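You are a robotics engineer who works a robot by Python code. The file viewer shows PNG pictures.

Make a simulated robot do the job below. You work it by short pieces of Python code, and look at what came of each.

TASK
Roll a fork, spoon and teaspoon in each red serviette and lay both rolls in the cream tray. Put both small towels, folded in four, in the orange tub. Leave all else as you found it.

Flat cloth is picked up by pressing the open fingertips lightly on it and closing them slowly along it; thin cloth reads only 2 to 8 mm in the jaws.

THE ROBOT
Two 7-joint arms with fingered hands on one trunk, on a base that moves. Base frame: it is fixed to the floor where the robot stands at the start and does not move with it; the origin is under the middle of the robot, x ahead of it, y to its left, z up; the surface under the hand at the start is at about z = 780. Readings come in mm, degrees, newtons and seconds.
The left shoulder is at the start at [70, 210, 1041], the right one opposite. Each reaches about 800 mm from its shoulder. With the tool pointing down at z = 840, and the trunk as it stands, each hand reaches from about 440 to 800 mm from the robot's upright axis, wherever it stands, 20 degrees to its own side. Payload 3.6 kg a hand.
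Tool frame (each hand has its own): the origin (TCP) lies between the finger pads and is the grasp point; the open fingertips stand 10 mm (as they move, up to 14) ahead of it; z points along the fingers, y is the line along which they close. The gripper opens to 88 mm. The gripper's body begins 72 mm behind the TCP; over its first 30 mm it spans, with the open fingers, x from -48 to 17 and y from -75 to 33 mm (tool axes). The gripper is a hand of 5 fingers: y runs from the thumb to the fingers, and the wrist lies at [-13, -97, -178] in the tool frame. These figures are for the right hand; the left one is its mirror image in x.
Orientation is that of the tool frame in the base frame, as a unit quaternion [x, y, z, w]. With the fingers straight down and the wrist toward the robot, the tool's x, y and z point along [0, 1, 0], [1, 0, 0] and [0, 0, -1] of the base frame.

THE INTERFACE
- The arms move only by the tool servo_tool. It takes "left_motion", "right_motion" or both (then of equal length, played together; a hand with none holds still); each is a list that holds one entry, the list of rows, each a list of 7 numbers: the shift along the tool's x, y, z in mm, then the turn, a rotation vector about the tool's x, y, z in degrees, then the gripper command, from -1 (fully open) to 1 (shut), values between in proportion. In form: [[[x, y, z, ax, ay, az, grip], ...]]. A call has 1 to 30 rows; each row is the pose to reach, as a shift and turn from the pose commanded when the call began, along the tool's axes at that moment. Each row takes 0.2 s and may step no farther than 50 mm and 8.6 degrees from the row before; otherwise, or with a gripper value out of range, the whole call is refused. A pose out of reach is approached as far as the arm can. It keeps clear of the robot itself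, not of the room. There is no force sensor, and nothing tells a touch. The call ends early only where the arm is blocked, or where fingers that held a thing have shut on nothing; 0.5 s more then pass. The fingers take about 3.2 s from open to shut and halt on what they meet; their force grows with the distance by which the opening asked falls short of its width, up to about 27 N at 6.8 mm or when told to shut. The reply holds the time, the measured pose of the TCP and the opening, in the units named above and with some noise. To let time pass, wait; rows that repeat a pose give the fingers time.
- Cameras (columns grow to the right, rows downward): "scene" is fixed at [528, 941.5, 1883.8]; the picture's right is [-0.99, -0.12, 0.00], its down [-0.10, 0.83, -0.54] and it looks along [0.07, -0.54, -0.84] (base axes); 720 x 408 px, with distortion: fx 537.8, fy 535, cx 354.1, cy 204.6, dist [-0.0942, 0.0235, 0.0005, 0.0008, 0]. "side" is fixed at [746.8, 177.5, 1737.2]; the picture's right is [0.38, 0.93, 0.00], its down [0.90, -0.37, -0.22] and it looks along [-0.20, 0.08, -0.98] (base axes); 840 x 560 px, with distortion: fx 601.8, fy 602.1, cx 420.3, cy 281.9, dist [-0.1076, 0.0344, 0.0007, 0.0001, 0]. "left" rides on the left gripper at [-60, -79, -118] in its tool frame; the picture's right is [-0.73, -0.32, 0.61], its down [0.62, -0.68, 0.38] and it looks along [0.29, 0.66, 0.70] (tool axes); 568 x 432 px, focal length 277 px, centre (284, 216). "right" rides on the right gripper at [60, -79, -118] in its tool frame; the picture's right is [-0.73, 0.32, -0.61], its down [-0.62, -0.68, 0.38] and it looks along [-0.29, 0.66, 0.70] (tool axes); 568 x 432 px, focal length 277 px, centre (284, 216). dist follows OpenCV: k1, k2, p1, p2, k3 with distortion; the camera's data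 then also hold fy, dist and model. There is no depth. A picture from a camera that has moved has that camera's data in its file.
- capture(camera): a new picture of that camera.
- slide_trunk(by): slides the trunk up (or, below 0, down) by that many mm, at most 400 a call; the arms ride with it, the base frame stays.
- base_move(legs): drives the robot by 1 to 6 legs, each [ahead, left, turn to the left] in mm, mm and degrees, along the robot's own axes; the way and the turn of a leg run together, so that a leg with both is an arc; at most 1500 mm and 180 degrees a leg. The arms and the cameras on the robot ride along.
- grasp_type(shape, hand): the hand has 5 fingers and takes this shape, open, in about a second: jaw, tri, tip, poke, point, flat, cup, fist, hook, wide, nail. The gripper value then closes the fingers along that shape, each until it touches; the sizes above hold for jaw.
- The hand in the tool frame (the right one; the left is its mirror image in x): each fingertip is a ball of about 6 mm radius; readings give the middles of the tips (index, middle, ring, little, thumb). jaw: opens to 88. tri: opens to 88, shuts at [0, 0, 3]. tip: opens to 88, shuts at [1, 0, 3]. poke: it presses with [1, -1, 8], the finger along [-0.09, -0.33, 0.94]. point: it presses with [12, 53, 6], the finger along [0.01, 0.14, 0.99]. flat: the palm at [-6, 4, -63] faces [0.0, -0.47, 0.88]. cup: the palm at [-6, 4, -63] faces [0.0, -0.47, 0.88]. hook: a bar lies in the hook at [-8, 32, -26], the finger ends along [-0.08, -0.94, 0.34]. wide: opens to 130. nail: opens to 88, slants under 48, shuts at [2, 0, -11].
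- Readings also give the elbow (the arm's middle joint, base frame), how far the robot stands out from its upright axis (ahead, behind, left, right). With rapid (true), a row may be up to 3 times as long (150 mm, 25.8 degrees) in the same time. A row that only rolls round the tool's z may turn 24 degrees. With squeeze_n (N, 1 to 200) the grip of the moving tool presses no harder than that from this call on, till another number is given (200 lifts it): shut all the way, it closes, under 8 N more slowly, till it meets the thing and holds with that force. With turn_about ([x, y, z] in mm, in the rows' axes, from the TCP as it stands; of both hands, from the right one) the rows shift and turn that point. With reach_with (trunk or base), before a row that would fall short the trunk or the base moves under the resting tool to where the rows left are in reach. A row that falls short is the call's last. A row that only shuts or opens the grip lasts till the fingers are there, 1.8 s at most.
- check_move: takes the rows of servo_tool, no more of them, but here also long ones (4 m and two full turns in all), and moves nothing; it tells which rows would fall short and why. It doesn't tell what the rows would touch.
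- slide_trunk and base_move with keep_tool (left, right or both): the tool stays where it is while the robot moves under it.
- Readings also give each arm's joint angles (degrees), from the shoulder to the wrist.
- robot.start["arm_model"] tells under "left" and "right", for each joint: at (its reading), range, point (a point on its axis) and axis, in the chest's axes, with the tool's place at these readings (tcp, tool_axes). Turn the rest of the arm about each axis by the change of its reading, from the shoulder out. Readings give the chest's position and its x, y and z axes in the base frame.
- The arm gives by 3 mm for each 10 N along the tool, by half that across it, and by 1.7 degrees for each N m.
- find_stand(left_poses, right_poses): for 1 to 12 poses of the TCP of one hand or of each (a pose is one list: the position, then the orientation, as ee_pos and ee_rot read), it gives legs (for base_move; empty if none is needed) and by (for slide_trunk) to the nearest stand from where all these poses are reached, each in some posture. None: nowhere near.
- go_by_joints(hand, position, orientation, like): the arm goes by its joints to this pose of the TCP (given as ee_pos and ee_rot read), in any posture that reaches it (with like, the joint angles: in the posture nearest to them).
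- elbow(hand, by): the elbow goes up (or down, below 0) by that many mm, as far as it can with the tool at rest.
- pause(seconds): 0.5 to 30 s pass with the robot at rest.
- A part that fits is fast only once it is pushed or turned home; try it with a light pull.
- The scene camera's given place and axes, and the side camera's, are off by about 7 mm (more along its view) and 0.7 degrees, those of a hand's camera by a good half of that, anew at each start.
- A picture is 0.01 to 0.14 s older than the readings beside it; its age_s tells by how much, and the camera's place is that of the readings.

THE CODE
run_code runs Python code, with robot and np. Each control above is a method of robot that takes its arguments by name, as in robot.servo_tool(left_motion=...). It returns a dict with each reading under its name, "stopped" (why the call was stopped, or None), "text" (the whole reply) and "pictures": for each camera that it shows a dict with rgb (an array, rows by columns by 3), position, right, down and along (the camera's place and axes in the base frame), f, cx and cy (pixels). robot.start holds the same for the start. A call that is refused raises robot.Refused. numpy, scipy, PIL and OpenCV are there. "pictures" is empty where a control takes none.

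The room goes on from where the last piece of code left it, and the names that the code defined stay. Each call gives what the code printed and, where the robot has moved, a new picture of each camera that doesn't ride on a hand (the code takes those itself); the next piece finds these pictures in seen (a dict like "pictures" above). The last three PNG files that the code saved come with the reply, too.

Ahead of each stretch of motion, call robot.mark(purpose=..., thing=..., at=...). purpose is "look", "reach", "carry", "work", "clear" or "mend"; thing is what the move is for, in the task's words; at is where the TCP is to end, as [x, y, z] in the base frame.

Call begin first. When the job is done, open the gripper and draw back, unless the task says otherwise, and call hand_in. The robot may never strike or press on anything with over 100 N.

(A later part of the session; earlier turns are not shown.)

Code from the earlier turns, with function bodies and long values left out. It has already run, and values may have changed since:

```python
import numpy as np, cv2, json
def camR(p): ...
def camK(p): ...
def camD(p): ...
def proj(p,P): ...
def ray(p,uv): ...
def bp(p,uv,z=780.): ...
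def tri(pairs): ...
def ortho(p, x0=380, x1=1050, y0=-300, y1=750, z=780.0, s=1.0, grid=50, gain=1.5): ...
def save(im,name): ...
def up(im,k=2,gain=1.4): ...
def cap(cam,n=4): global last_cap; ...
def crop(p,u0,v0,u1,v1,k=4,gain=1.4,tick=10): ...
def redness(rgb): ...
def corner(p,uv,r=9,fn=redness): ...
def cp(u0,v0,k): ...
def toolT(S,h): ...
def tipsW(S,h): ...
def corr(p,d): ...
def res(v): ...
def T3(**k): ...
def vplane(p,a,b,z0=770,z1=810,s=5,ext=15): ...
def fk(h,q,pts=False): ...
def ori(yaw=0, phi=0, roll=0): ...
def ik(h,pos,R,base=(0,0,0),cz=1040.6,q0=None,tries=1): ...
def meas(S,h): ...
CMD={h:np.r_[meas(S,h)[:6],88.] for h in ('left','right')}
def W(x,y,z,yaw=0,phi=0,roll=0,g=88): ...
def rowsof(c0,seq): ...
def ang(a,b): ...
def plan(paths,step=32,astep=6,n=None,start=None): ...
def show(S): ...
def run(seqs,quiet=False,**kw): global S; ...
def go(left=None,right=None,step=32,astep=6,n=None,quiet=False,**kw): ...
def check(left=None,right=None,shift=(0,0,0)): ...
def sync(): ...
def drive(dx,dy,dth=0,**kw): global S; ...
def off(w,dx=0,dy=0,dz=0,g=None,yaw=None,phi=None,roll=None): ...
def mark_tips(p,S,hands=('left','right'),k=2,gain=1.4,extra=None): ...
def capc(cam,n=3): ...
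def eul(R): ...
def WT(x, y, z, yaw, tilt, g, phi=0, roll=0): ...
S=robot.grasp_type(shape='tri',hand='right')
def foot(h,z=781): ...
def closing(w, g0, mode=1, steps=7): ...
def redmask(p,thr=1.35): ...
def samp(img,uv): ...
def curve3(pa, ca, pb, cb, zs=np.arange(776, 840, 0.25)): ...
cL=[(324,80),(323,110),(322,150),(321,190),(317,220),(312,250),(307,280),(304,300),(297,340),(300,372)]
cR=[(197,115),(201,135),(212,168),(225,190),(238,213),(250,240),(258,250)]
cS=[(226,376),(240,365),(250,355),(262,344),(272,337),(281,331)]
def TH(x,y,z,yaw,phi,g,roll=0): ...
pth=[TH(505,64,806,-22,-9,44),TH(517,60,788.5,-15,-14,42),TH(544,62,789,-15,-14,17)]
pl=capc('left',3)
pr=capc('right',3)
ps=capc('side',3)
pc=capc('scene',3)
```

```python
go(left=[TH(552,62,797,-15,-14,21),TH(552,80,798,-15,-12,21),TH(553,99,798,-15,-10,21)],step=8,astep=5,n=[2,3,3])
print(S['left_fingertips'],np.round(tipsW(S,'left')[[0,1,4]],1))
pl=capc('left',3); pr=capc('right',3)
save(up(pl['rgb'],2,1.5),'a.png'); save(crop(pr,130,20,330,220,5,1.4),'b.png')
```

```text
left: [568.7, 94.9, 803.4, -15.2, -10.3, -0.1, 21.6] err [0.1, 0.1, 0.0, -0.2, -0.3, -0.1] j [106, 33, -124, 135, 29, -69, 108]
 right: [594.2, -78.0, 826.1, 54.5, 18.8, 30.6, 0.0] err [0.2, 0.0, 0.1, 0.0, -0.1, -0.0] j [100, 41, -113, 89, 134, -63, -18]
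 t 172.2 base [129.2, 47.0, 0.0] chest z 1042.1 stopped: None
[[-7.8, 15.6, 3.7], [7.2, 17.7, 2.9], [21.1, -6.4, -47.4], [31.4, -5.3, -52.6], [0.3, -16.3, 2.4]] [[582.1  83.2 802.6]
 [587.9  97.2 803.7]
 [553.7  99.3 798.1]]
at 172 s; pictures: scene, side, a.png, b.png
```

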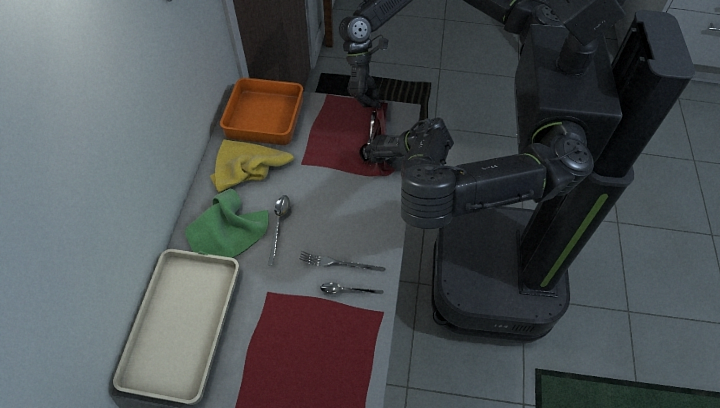

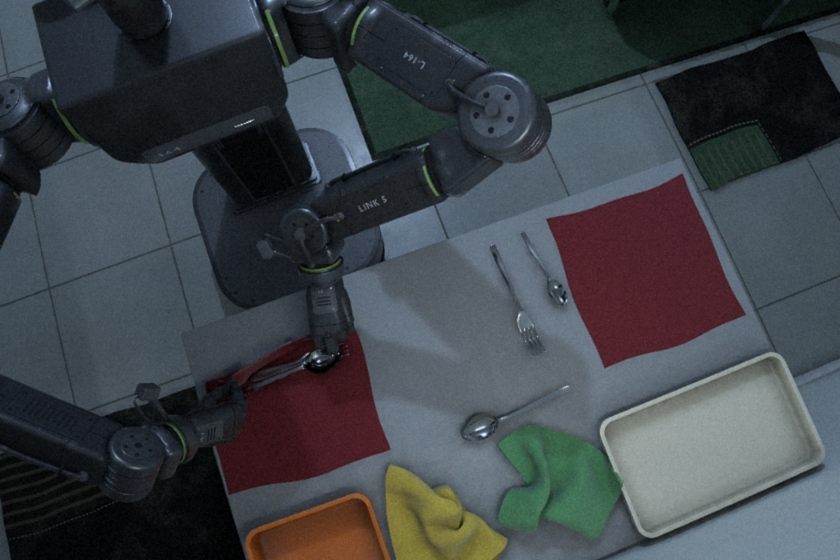

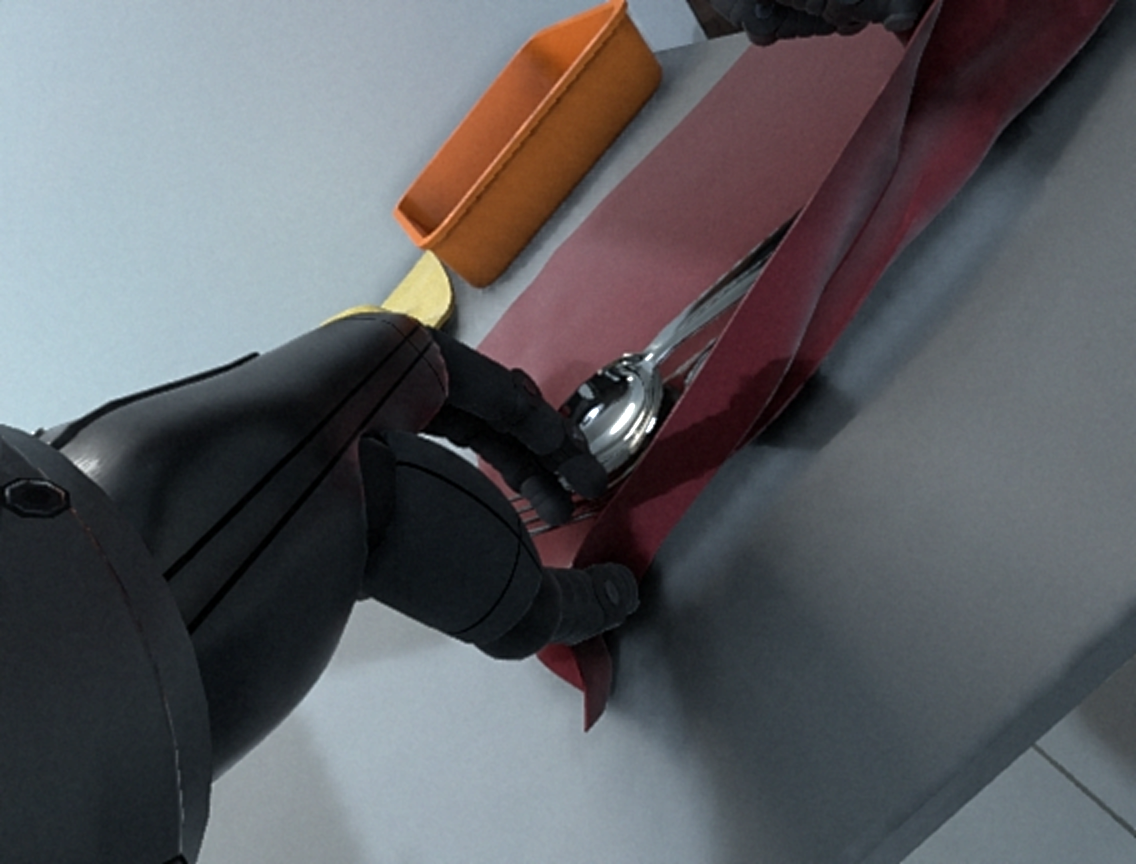

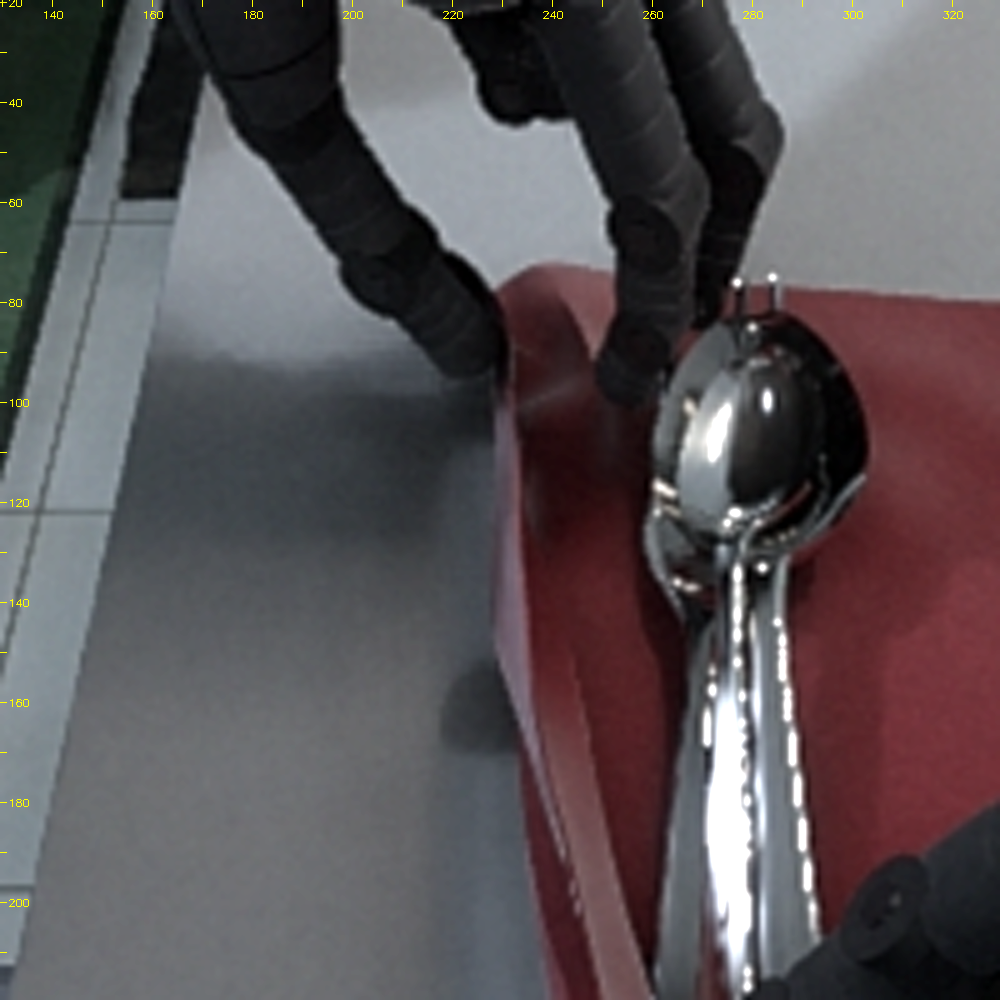

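```python
w=CMD['left'].copy()
robot.mark(purpose='work',thing='red serviette',at=[622,95,814])
go(left=[off(w,dx=-1,dz=-1,g=12,phi=-7),off(w,dx=-2,dz=-1,g=0,phi=-4),off(w,dx=-2,dz=-1,g=0,phi=-4)],n=[2,2,2],squeeze_n=20)
print(S['left_fingertips'])
go(left=[W(578,95,821,-15,10,0,0),WT(602,95,824,-15,26,0),WT(620,95,815,-15,36,0)],
   right=[WT(600,-78,823,60,37,0,-1),WT(612,-78,814,60,39,0,-1),WT(622,-78,803,60,41,0,-1)],step=8,astep=5)
print(S['left_fingertips'],S['right_fingertips'])
pl=capc('left',3); pr=capc('right',3); ps=capc('side',3)
save(up(pl['rgb'],2,1.4),'a.png'); save(up(pr['rgb'],2,1.4),'b.png'); save(ortho(ps,470,830,-170,180,795,3,20),'c.png')
```

```text
left: [566.5, 94.3, 802.3, -15.2, -3.9, -0.1, 0.0] err [-0.1, -0.5, -0.1, -0.2, 0.1, -0.1] j [108, 32, -123, 132, 39, -65, 104]
 right: [594.1, -78.0, 826.1, 54.5, 18.8, 30.6, 0.0] err [0.1, 0.0, 0.1, 0.0, -0.1, -0.0] j [100, 41, -113, 89, 134, -63, -18]
 t 174.0 base [129.2, 47.0, 0.0] chest z 1042.1 stopped: None
[[-7.9, 0.6, 3.5], [7.3, 2.5, 6.1], [21.1, -6.4, -47.4], [29.9, -7.8, -52.2], [-0.6, -9.1, 3.5]]
 left: [620.5, 94.8, 815.0, -12.5, 34.9, -8.7, 0.0] err [0.5, -0.2, 0.0, -0.2, -0.1, 0.0] j [104, 25, -115, 90, 108, -64, 46]
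 right: [621.8, -78.0, 803.0, 52.6, 22.6, 34.6, 0.0] err [-0.2, 0.0, -0.0, 0.0, 0.1, -0.1] j [94, 34, -111, 74, 137, -70, -23]
 t 176.8 base [129.2, 47.0, 0.0] chest z 1041.1 stopped: None
[[-8.3, 3.6, 3.4], [6.9, 1.6, 5.0], [20.7, -3.7, -54.9], [30.9, -4.3, -58.8], [0.0, -5.4, 4.2]] [[7.6, 6.7, 4.2], [-7.9, -1.4, 0.1], [-20.6, -3.6, -54.7], [-30.7, -4.2, -58.9], [1.0, 3.0, -0.3]]
at 177 s; pictures: scene, side, a.png, b.png, c.png
```

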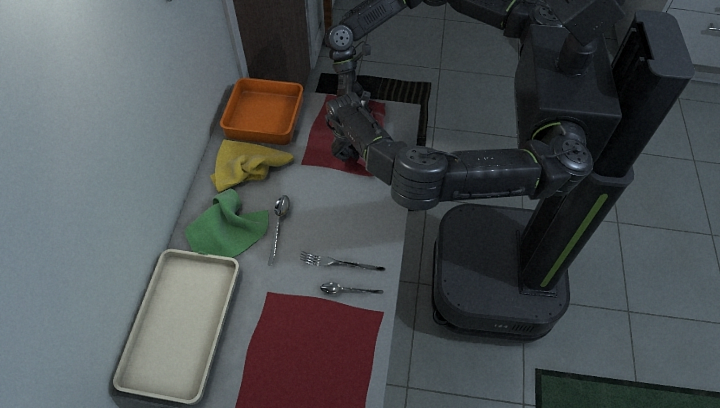

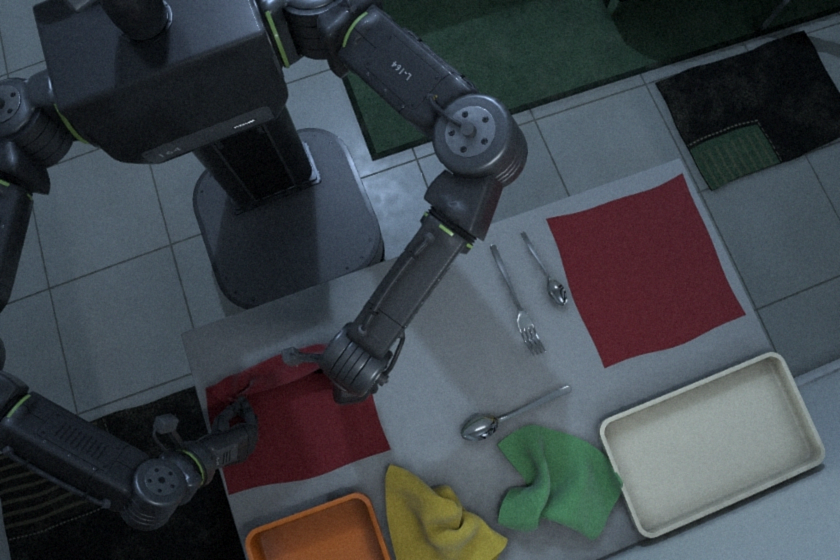

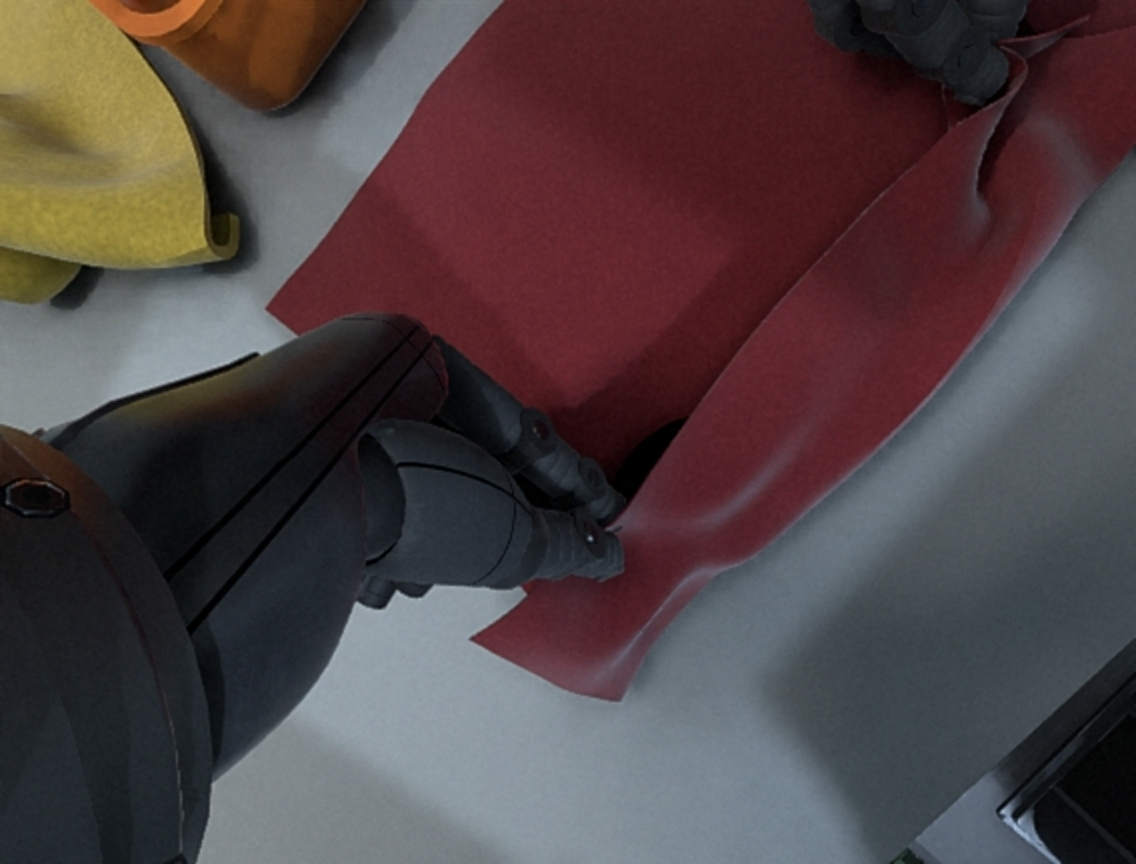

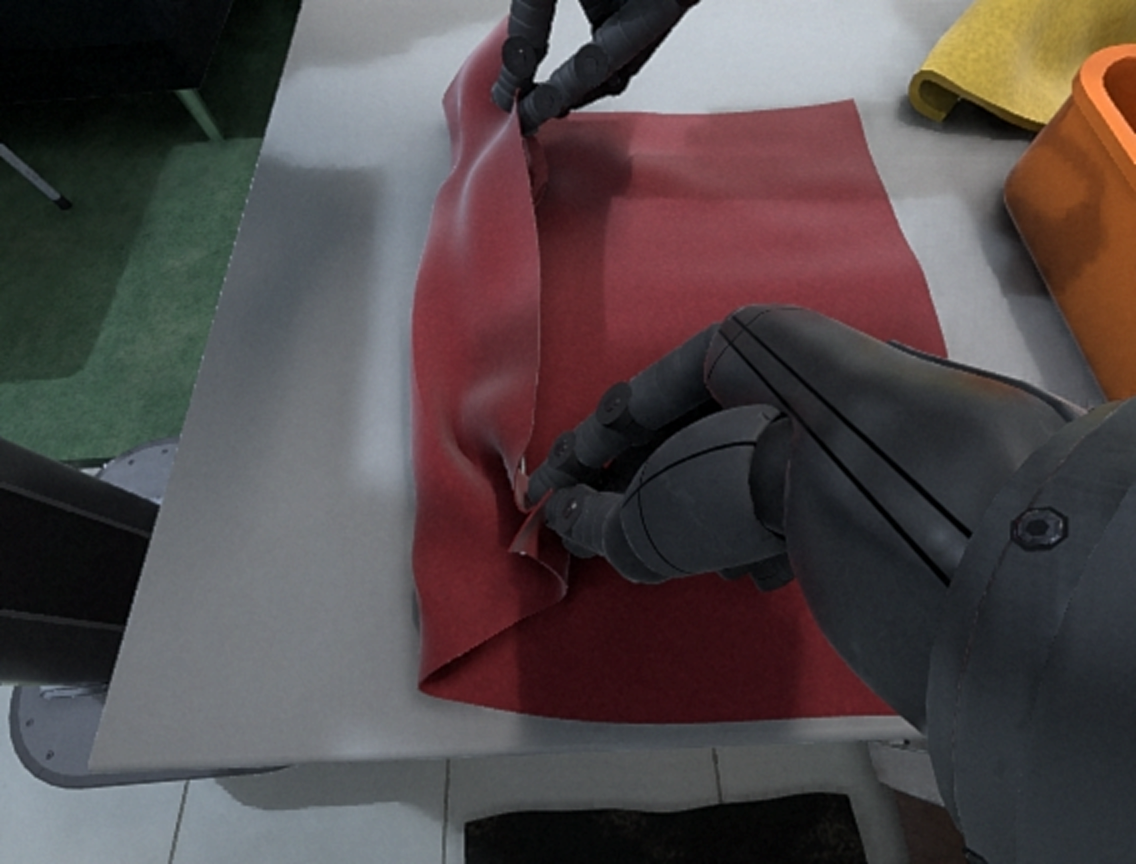

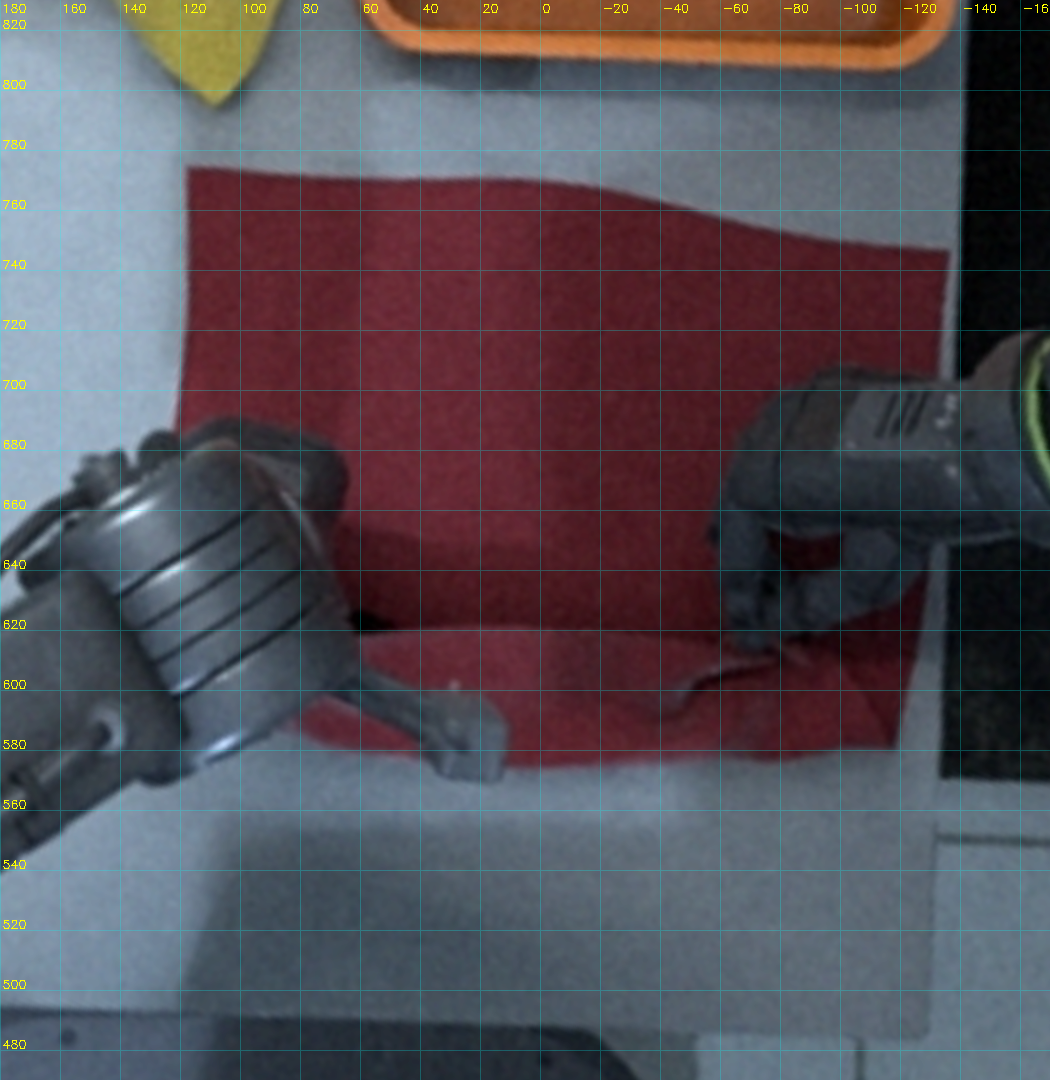

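```python
w=CMD['right'].copy()
go(right=[off(w,dx=5,dz=-3),off(w,dx=6,dz=-2,g=12),off(w,dx=8,dz=1,g=24)],n=[1,2,2],quiet=True)
robot.mark(purpose='reach',thing='red serviette',at=[715,-85,830])
go(right=[off(w,dx=28,dz=16,g=30),W(700,-88,835,35,8,12,45)],step=22,astep=6.5)
pl=capc('left',3); pr=capc('right',3); ps=capc('side',3)
save(up(pl['rgb'],2,1.4),'a.png'); save(up(pr['rgb'],2,1.4),'b.png'); save(ortho(ps,470,830,-170,180,785,3,20),'c.png')
```

```text
left: [620.6, 95.1, 815.3, -12.5, 34.9, -8.7, 0.0] err [0.6, 0.1, 0.3, -0.2, -0.1, 0.0] j [104, 25, -115, 90, 108, -64, 46]
 right: [700.6, -87.7, 835.4, 34.9, 8.2, 12.2, 43.9] err [0.6, 0.3, 0.4, -0.1, 0.2, 0.2] j [109, 38, -123, 88, 117, -40, 5]
 t 181.4 base [129.2, 47.0, 0.0] chest z 1041.0 stopped: None
at 181 s; pictures: scene, side, a.png, b.png, c.png
```

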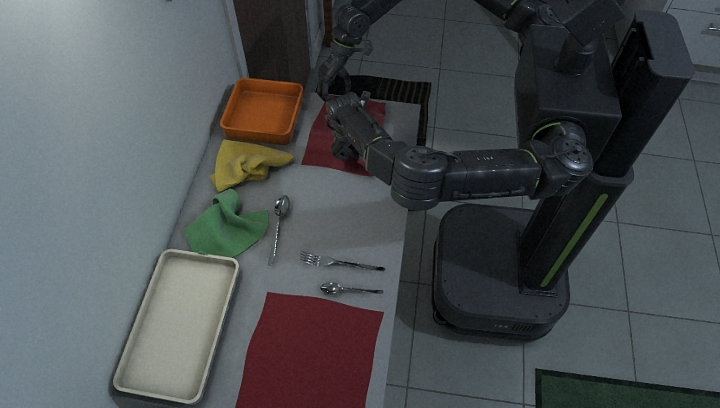

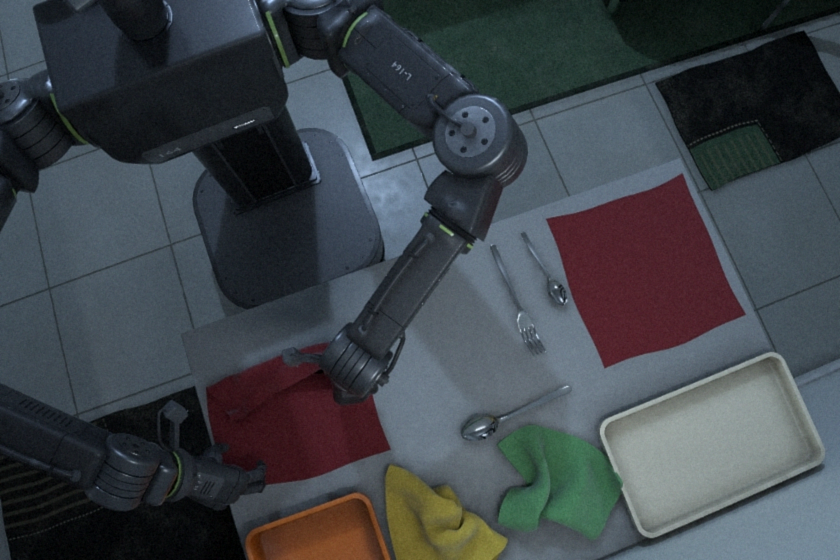

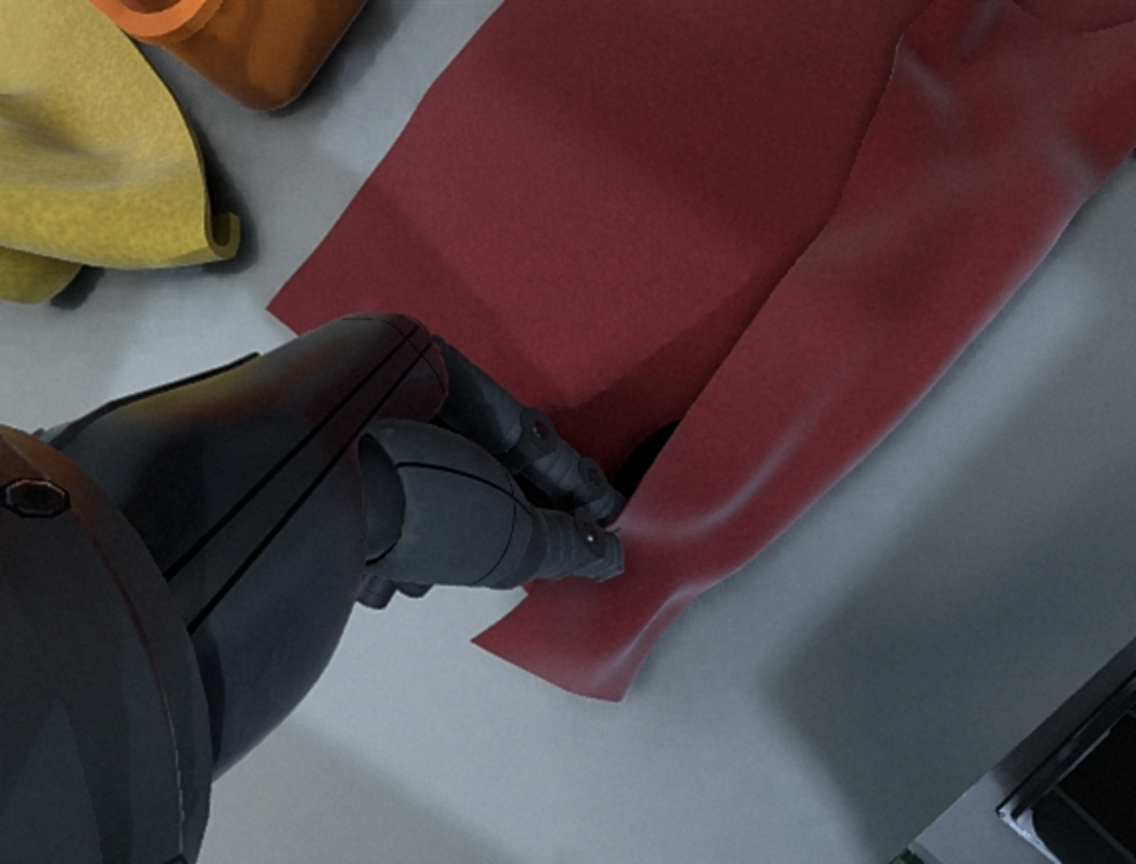

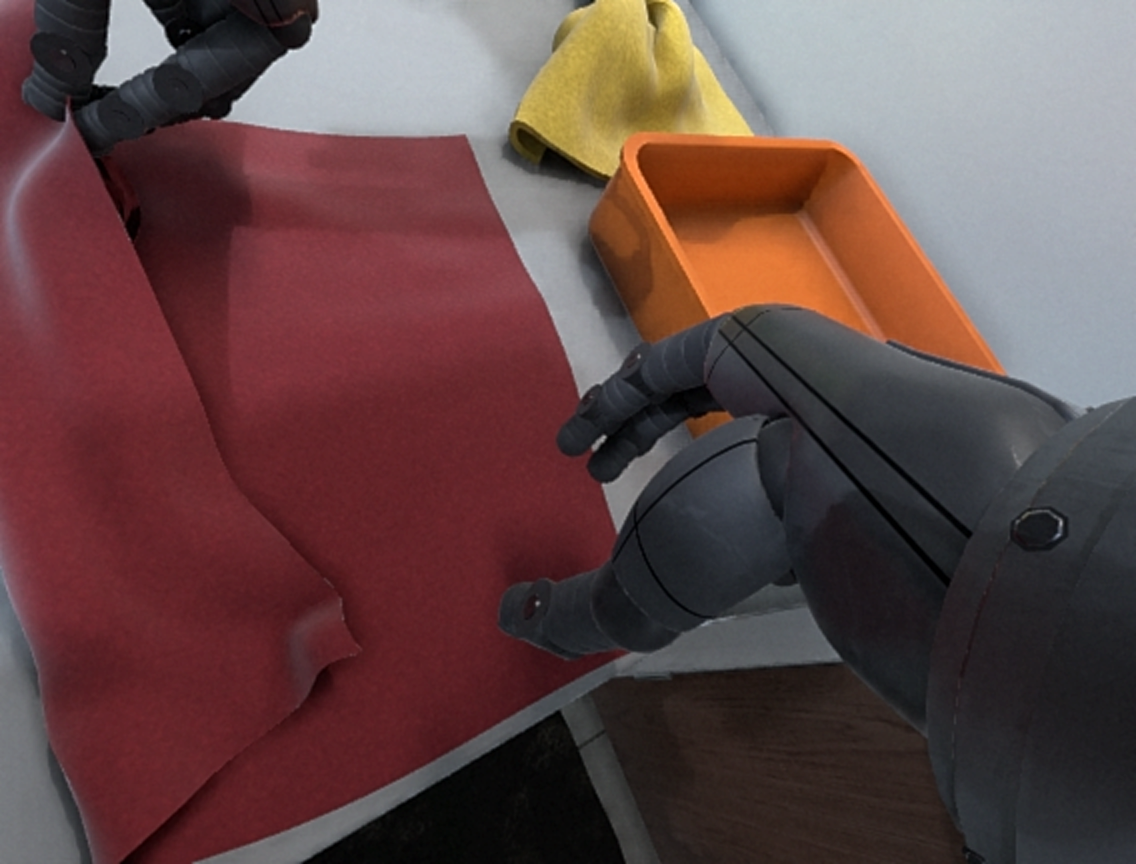

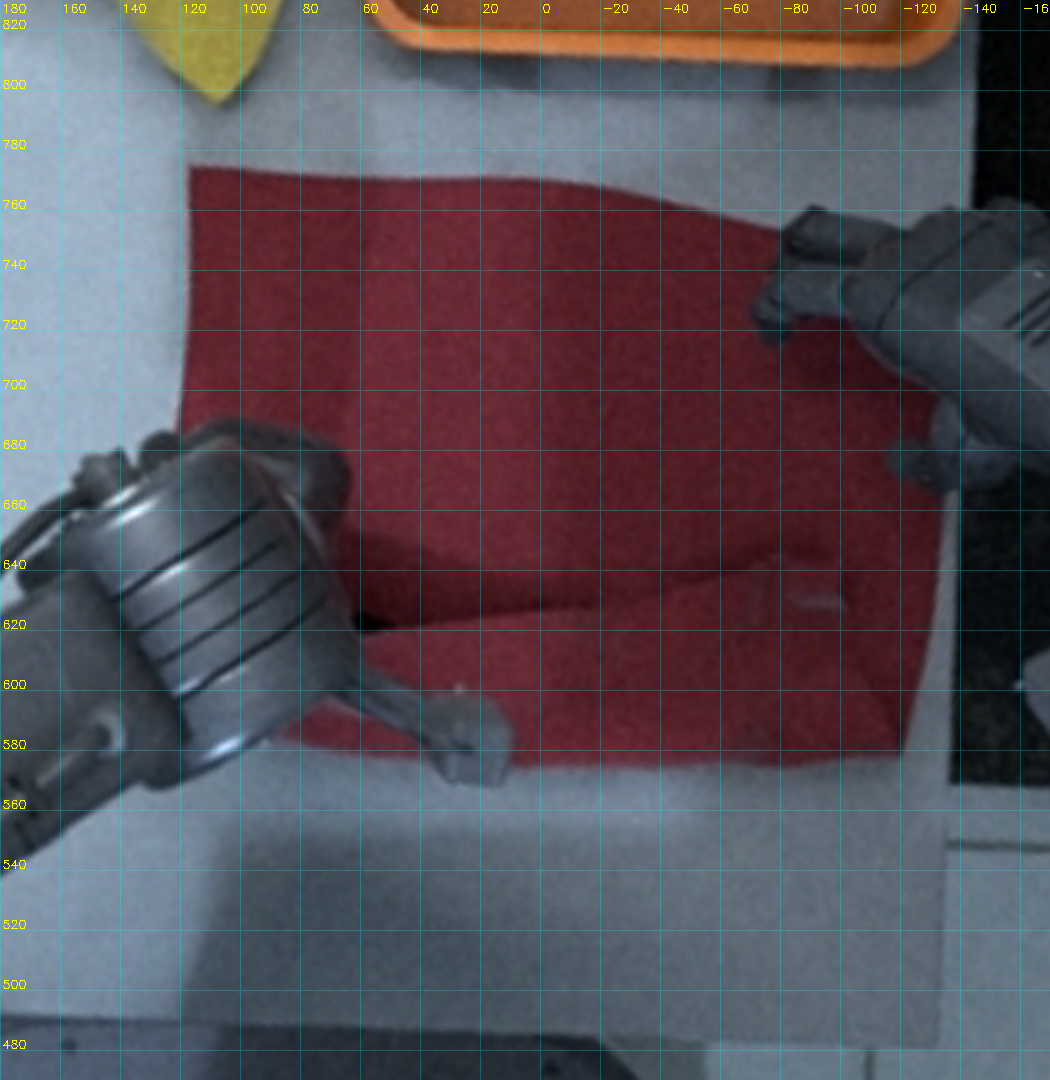

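```python
save(ortho(pr,560,780,-140,60,787,5,0,1.5),'a.png')
for uv in ((235,485),(340,595),(360,652),(315,680),(300,705)): print(np.round(bp(pr,np.array(uv)/2,788),1))
for uv in ((467,135),(545,300),(603,490)): print(np.round(bp(pr,np.array(uv)/2,781),1))
m=redmask(pr); 
save(crop(pr,90,220,220,380,6,1.6),'b.png')
```

```text
[[626.7 -33.5 788. ]]
[[643.5 -77.4 788. ]]
[[643.2 -95.5 788. ]]
[[629.8 -97.1 788. ]]
[[ 624.4 -101.5  788. ]]
[[773.5 116.9 781. ]]
[[769.1  14.3 781. ]]
[[750.5 -78.5 781. ]]
at 181 s; pictures: a.png, b.png
```

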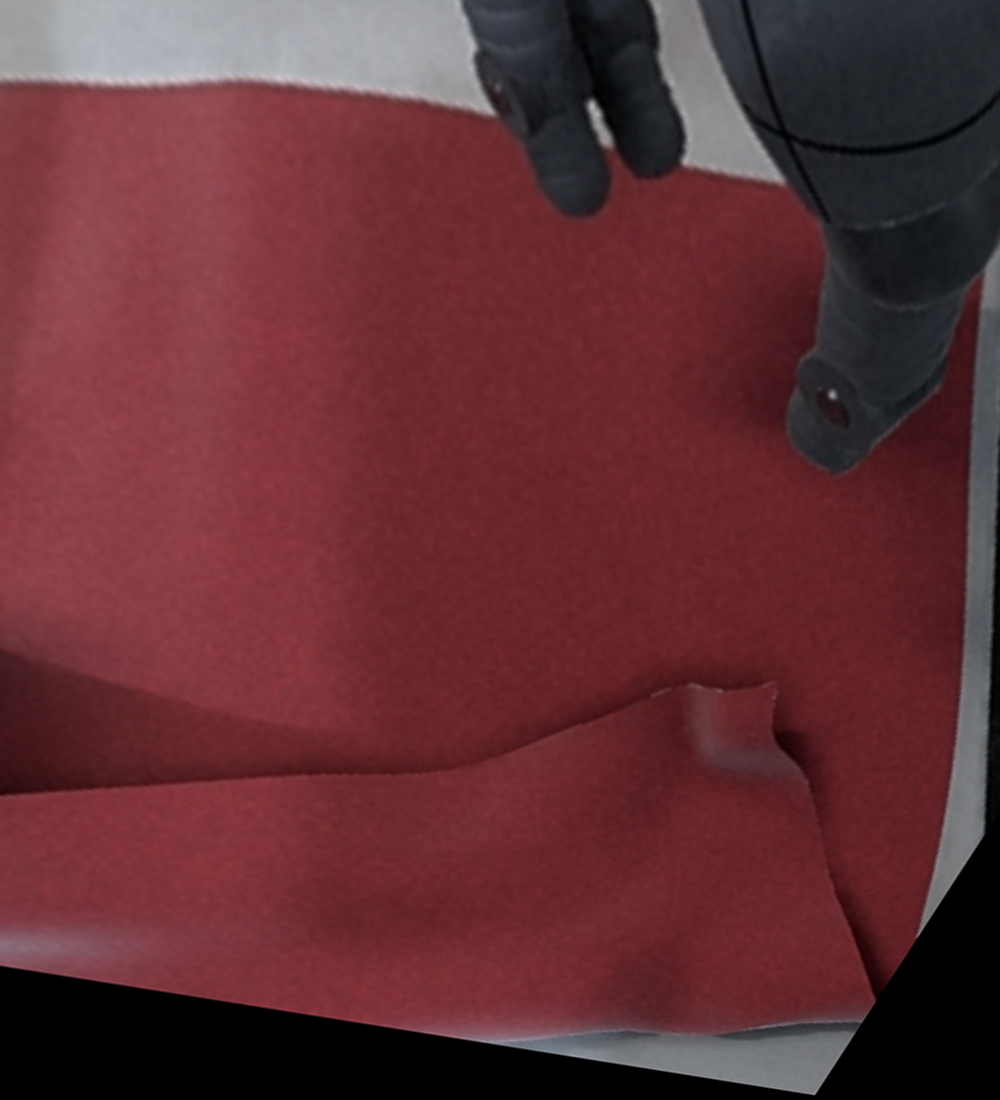

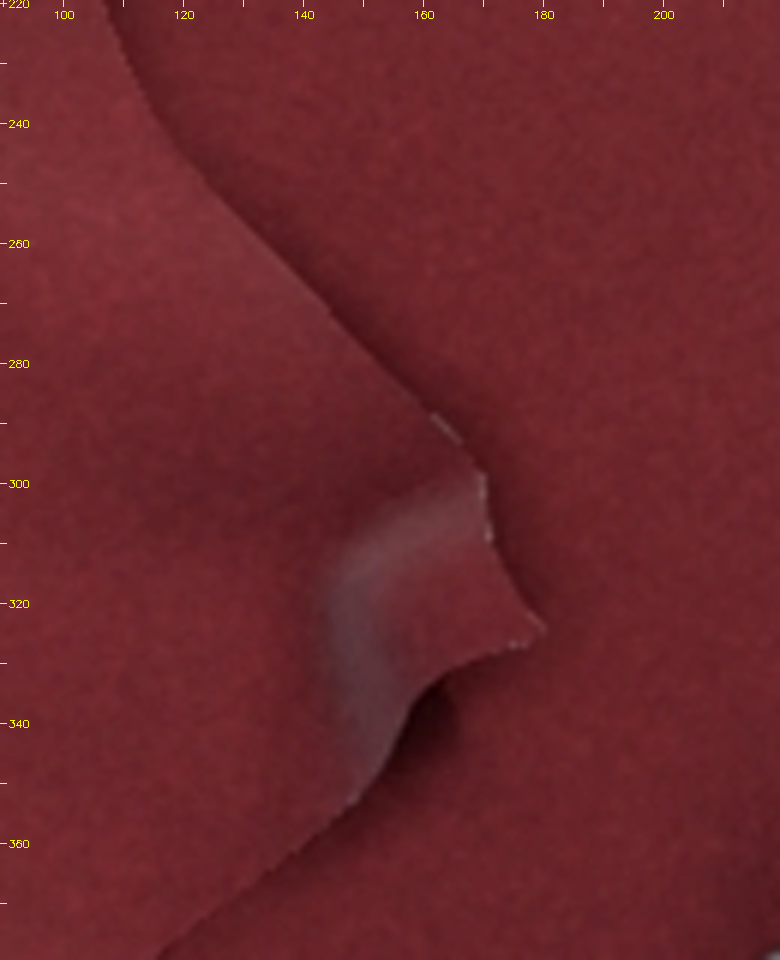

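```python
def FI(x,y,z,yaw,phi,g,roll=0):
    # pose with the middle of index and middle fingertips at x,y; TCP height z
    u=np.array([np.cos(np.radians(yaw)),np.sin(np.radians(yaw))]); p=np.array([x,y])-u*(g/2+6.3); return W(p[0],p[1],z,yaw,phi,roll,g)
LF=FI(766,72,787.5,-12,-0.7,52); RF=FI(743,-92,787.7,5,-0.7,52)
print(LF,RF)
check(left=[off(LF,dz=10),W(690,84,835,-12,-5,0,0),W(620,84,850,-12,-15,0,0),W(572,84,812,-12,-25,0,0)],right=[off(RF,dz=10),W(670,-97,830,5,-5,0,0),W(615,-97,840,5,-15,0,0),W(568,-97,800,5,-25,0,0)])
w=CMD['left'].copy()
robot.mark(purpose='clear',thing='red serviette',at=[665,90,835])
go(left=[off(w,dx=5,dz=-2),off(w,dx=10,dz=-5,g=12),off(w,dx=16,dz=-6,g=22)],n=[1,2,2],quiet=True)
robot.mark(purpose='reach',thing='red serviette',at=[float(LF[0]),float(LF[1]),788])
go(left=[off(w,dx=42,dz=15,g=32,phi=25,roll=-5),W(715,82,826,-12,6,0,50),off(LF,dz=11)],right=[W(703,-90,830,26,5,8,48),W(708,-93,818,12,1,2,52),off(RF,dz=11)],step=22,astep=6.5)
pl=capc('left',3); pr=capc('right',3); ps=capc('side',3)
print(np.round(tipsW(S,'left')[[0,1,4]],1),np.round(tipsW(S,'right')[[0,1,4]],1))
save(mark_tips(pl,S,('left',),2,1.3,foot('left')),'a.png'); save(mark_tips(pr,S,('right',),2,1.3,foot('right')),'b.png'); save(ortho(ps,470,830,-170,180,785,3,20),'c.png')
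```

```text
[734.4058325   78.71554761 787.5        -12.          -0.7          0.          52.        ] [710.82291125 -94.81513049 787.7          5.          -0.7          0.          52.        ]
every row is in reach
left fingertips at the last pose, as now bent (base frame): [[575.0, 75.0, 810.0], [576.0, 90.0, 808.0], [550.0, 110.0, 860.0], [550.0, 120.0, 864.0], [569.0, 85.0, 806.0]]
right fingertips at the last pose, as now bent (base frame): [[594.0, -88.0, 809.0], [595.0, -102.0, 809.0], [545.0, -120.0, 839.0], [542.0, -129.0, 844.0], [543.0, -99.0, 785.0]]
 left: [734.7, 77.9, 798.1, -12.2, -0.3, 0.0, 51.2] err [0.3, -0.8, -0.4, -0.2, 0.4, 0.0] j [106, 19, -124, 90, 65, -44, 76]
 right: [711.5, -94.7, 798.7, 4.9, -0.9, 0.0, 51.3] err [0.7, 0.1, 0.0, -0.1, -0.2, 0.0] j [106, 37, -123, 103, 56, -49, 79]
 t 185.0 base [129.2, 47.0, 0.0] chest z 1040.6 stopped: None
[[764.8  64.8 795.3]
 [767.6  77.3 795.3]
 [702.9  85.3 796.4]] [[741.9 -84.2 796.5]
 [743.5 -99.2 795.7]
 [679.3 -97.6 795.5]]
at 185 s; pictures: scene, side, a.png, b.png, c.png
```

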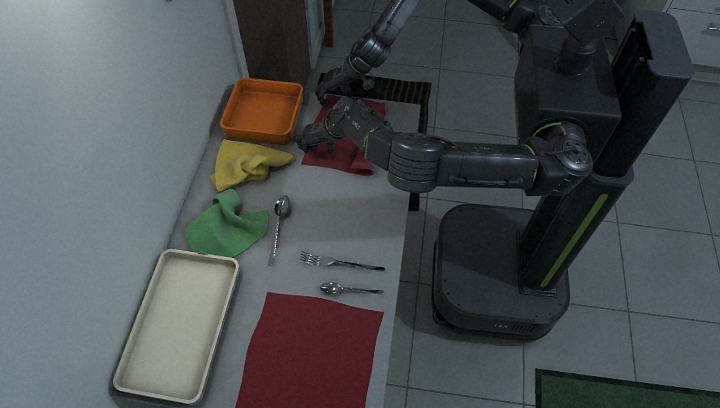

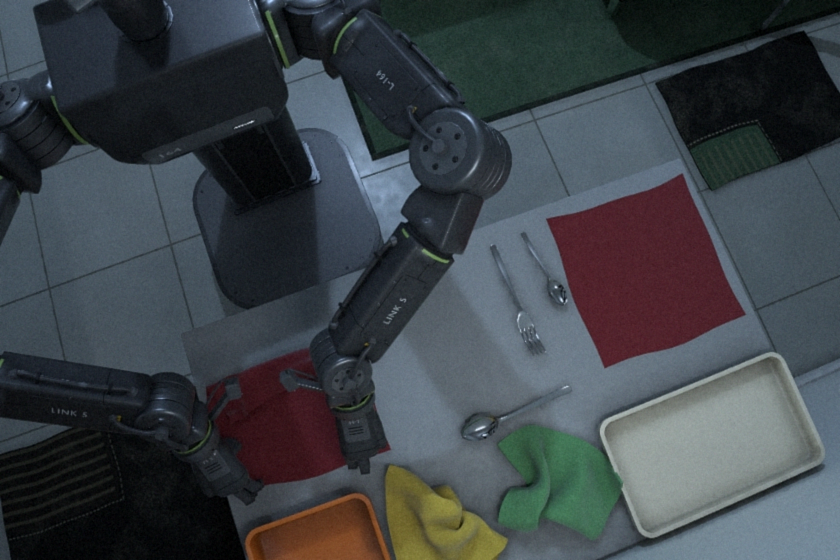

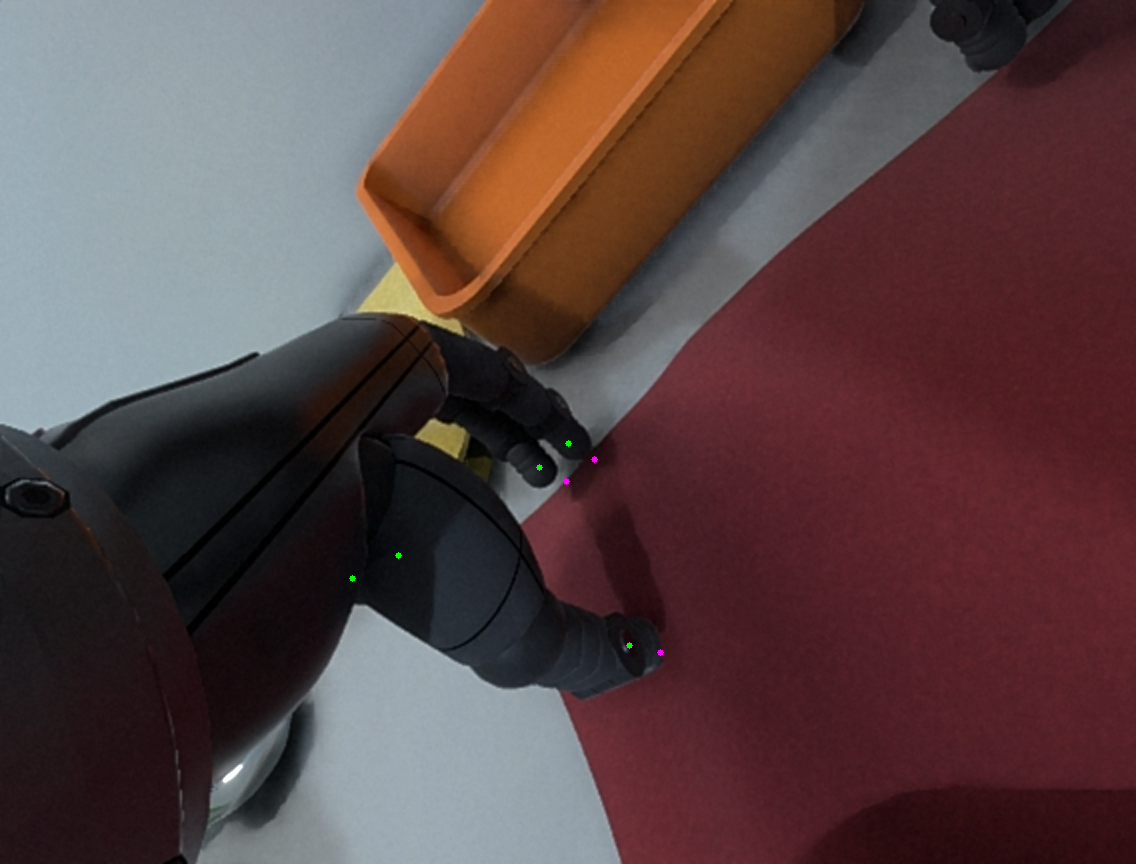

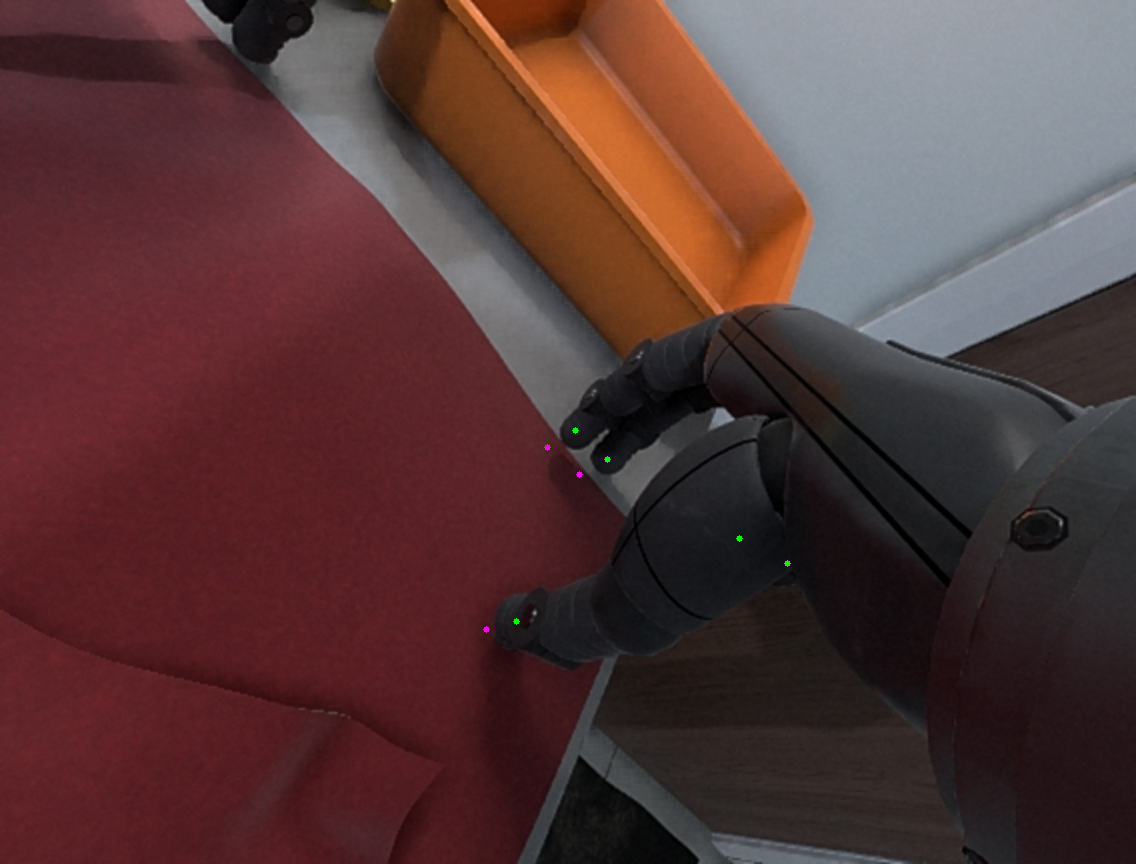

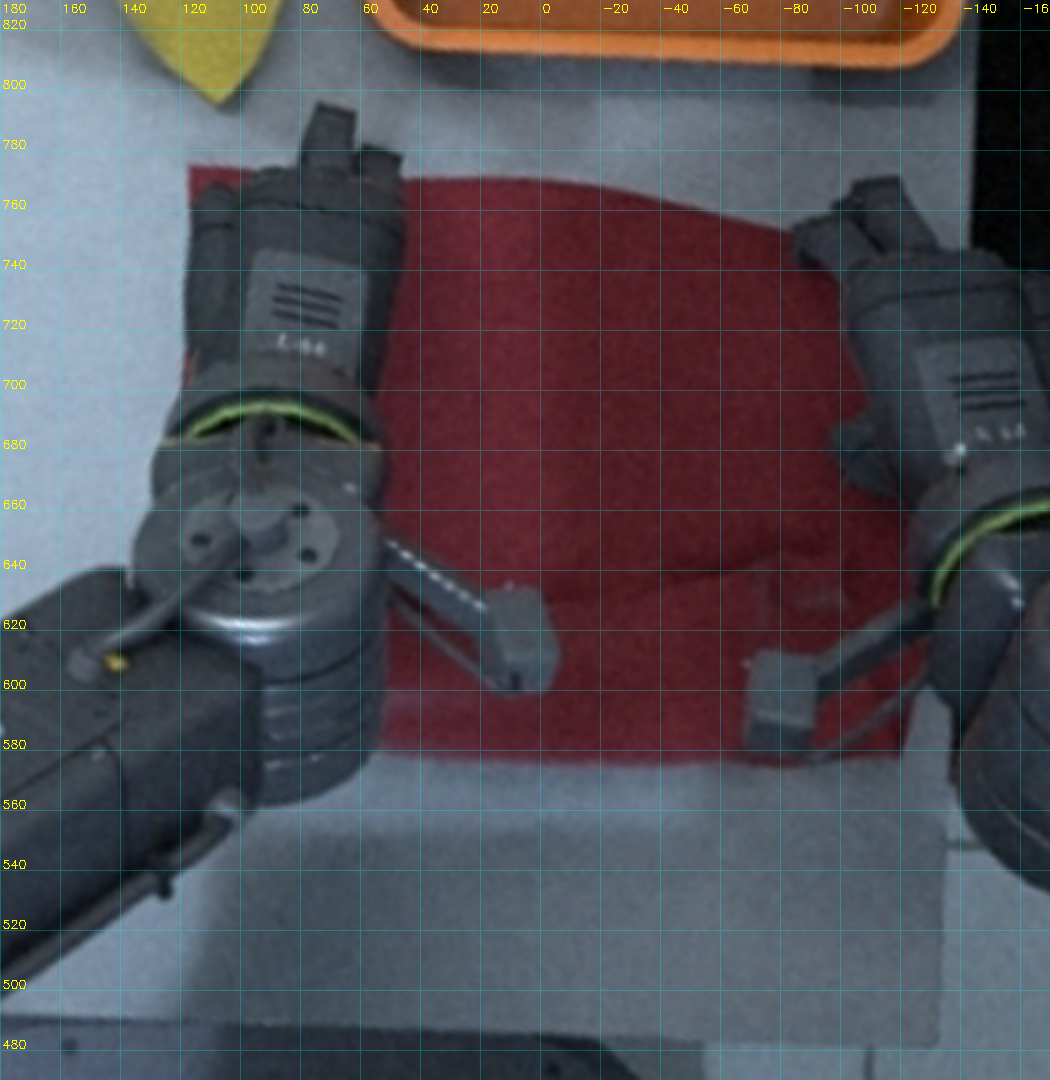

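```python
pc=capc('scene',4)
save(crop(pc,310,110,410,190,10,1.8),'a.png')
```

```text
at 185 s; pictures: a.png
```

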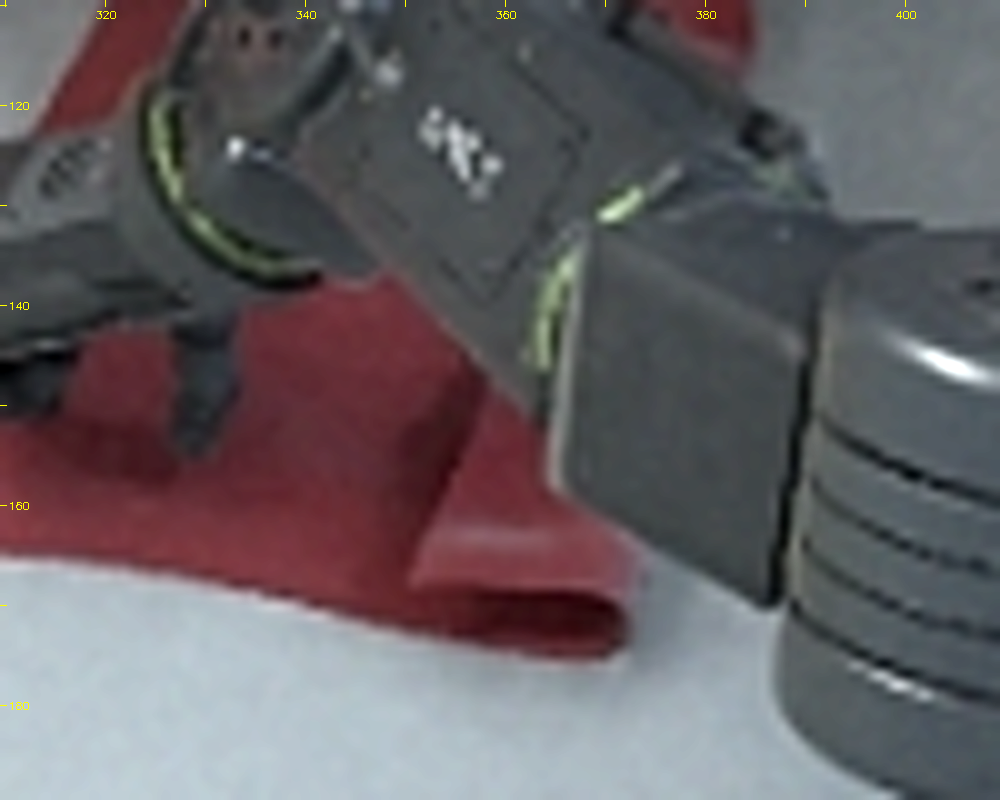

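```python
LF=off(LF,dx=-2.5,phi=-1.3); LF[2]=788; RF=off(RF,dx=-2,phi=-0.4); RF[2]=787.7
go(left=[LF],right=[RF],n=[3],squeeze_n=200)
cl=closing(LF,52,-1,11); cr=closing(RF,52,-1,11)
run({'left':np.array(cl+[cl[-1]]*2),'right':np.array(cr+[cr[-1]]*2)})
print(S['left_fingertips'],S['right_fingertips'])
pl=capc('left',3); pr=capc('right',3)
save(up(pl['rgb'],2,1.4),'a.png'); save(up(pr['rgb'],2,1.4),'b.png')
```

```text
left: [731.9, 78.8, 790.4, -12.1, -1.2, 0.0, 50.7] err [-0.0, 0.1, 2.4, -0.1, 0.1, 0.0] j [105, 19, -125, 91, 62, -44, 80]
 right: [708.5, -94.6, 790.3, 5.1, -0.4, 0.1, 51.2] err [-0.3, 0.2, 2.6, 0.1, -0.0, 0.1] j [105, 36, -124, 102, 56, -49, 79]
 t 186.1 base [129.2, 47.0, 0.0] chest z 1041.5 stopped: None
 left: [706.1, 83.7, 790.2, -12.1, -1.5, -0.2, 3.2] err [-0.4, -0.4, 2.2, -0.1, -0.2, -0.2] j [106, 22, -125, 98, 57, -46, 85]
 right: [682.8, -97.1, 788.2, 5.1, -0.2, -0.1, 2.7] err [-0.1, -0.0, 0.5, 0.1, 0.2, -0.1] j [106, 39, -125, 109, 52, -51, 84]
 t 189.3 base [129.2, 47.0, 0.0] chest z 1041.1 stopped: None
[[-5.5, 10.2, 2.8], [5.6, 1.9, 0.6], [20.8, -4.0, -55.1], [30.6, -4.5, -58.9], [-4.3, 4.3, -2.5]] [[5.4, 3.0, 0.0], [-8.6, -4.9, -4.2], [-20.4, -3.5, -55.1], [-30.9, -4.4, -58.4], [-1.6, 13.5, -5.9]]
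at 190 s; pictures: scene, side, a.png, b.png
```

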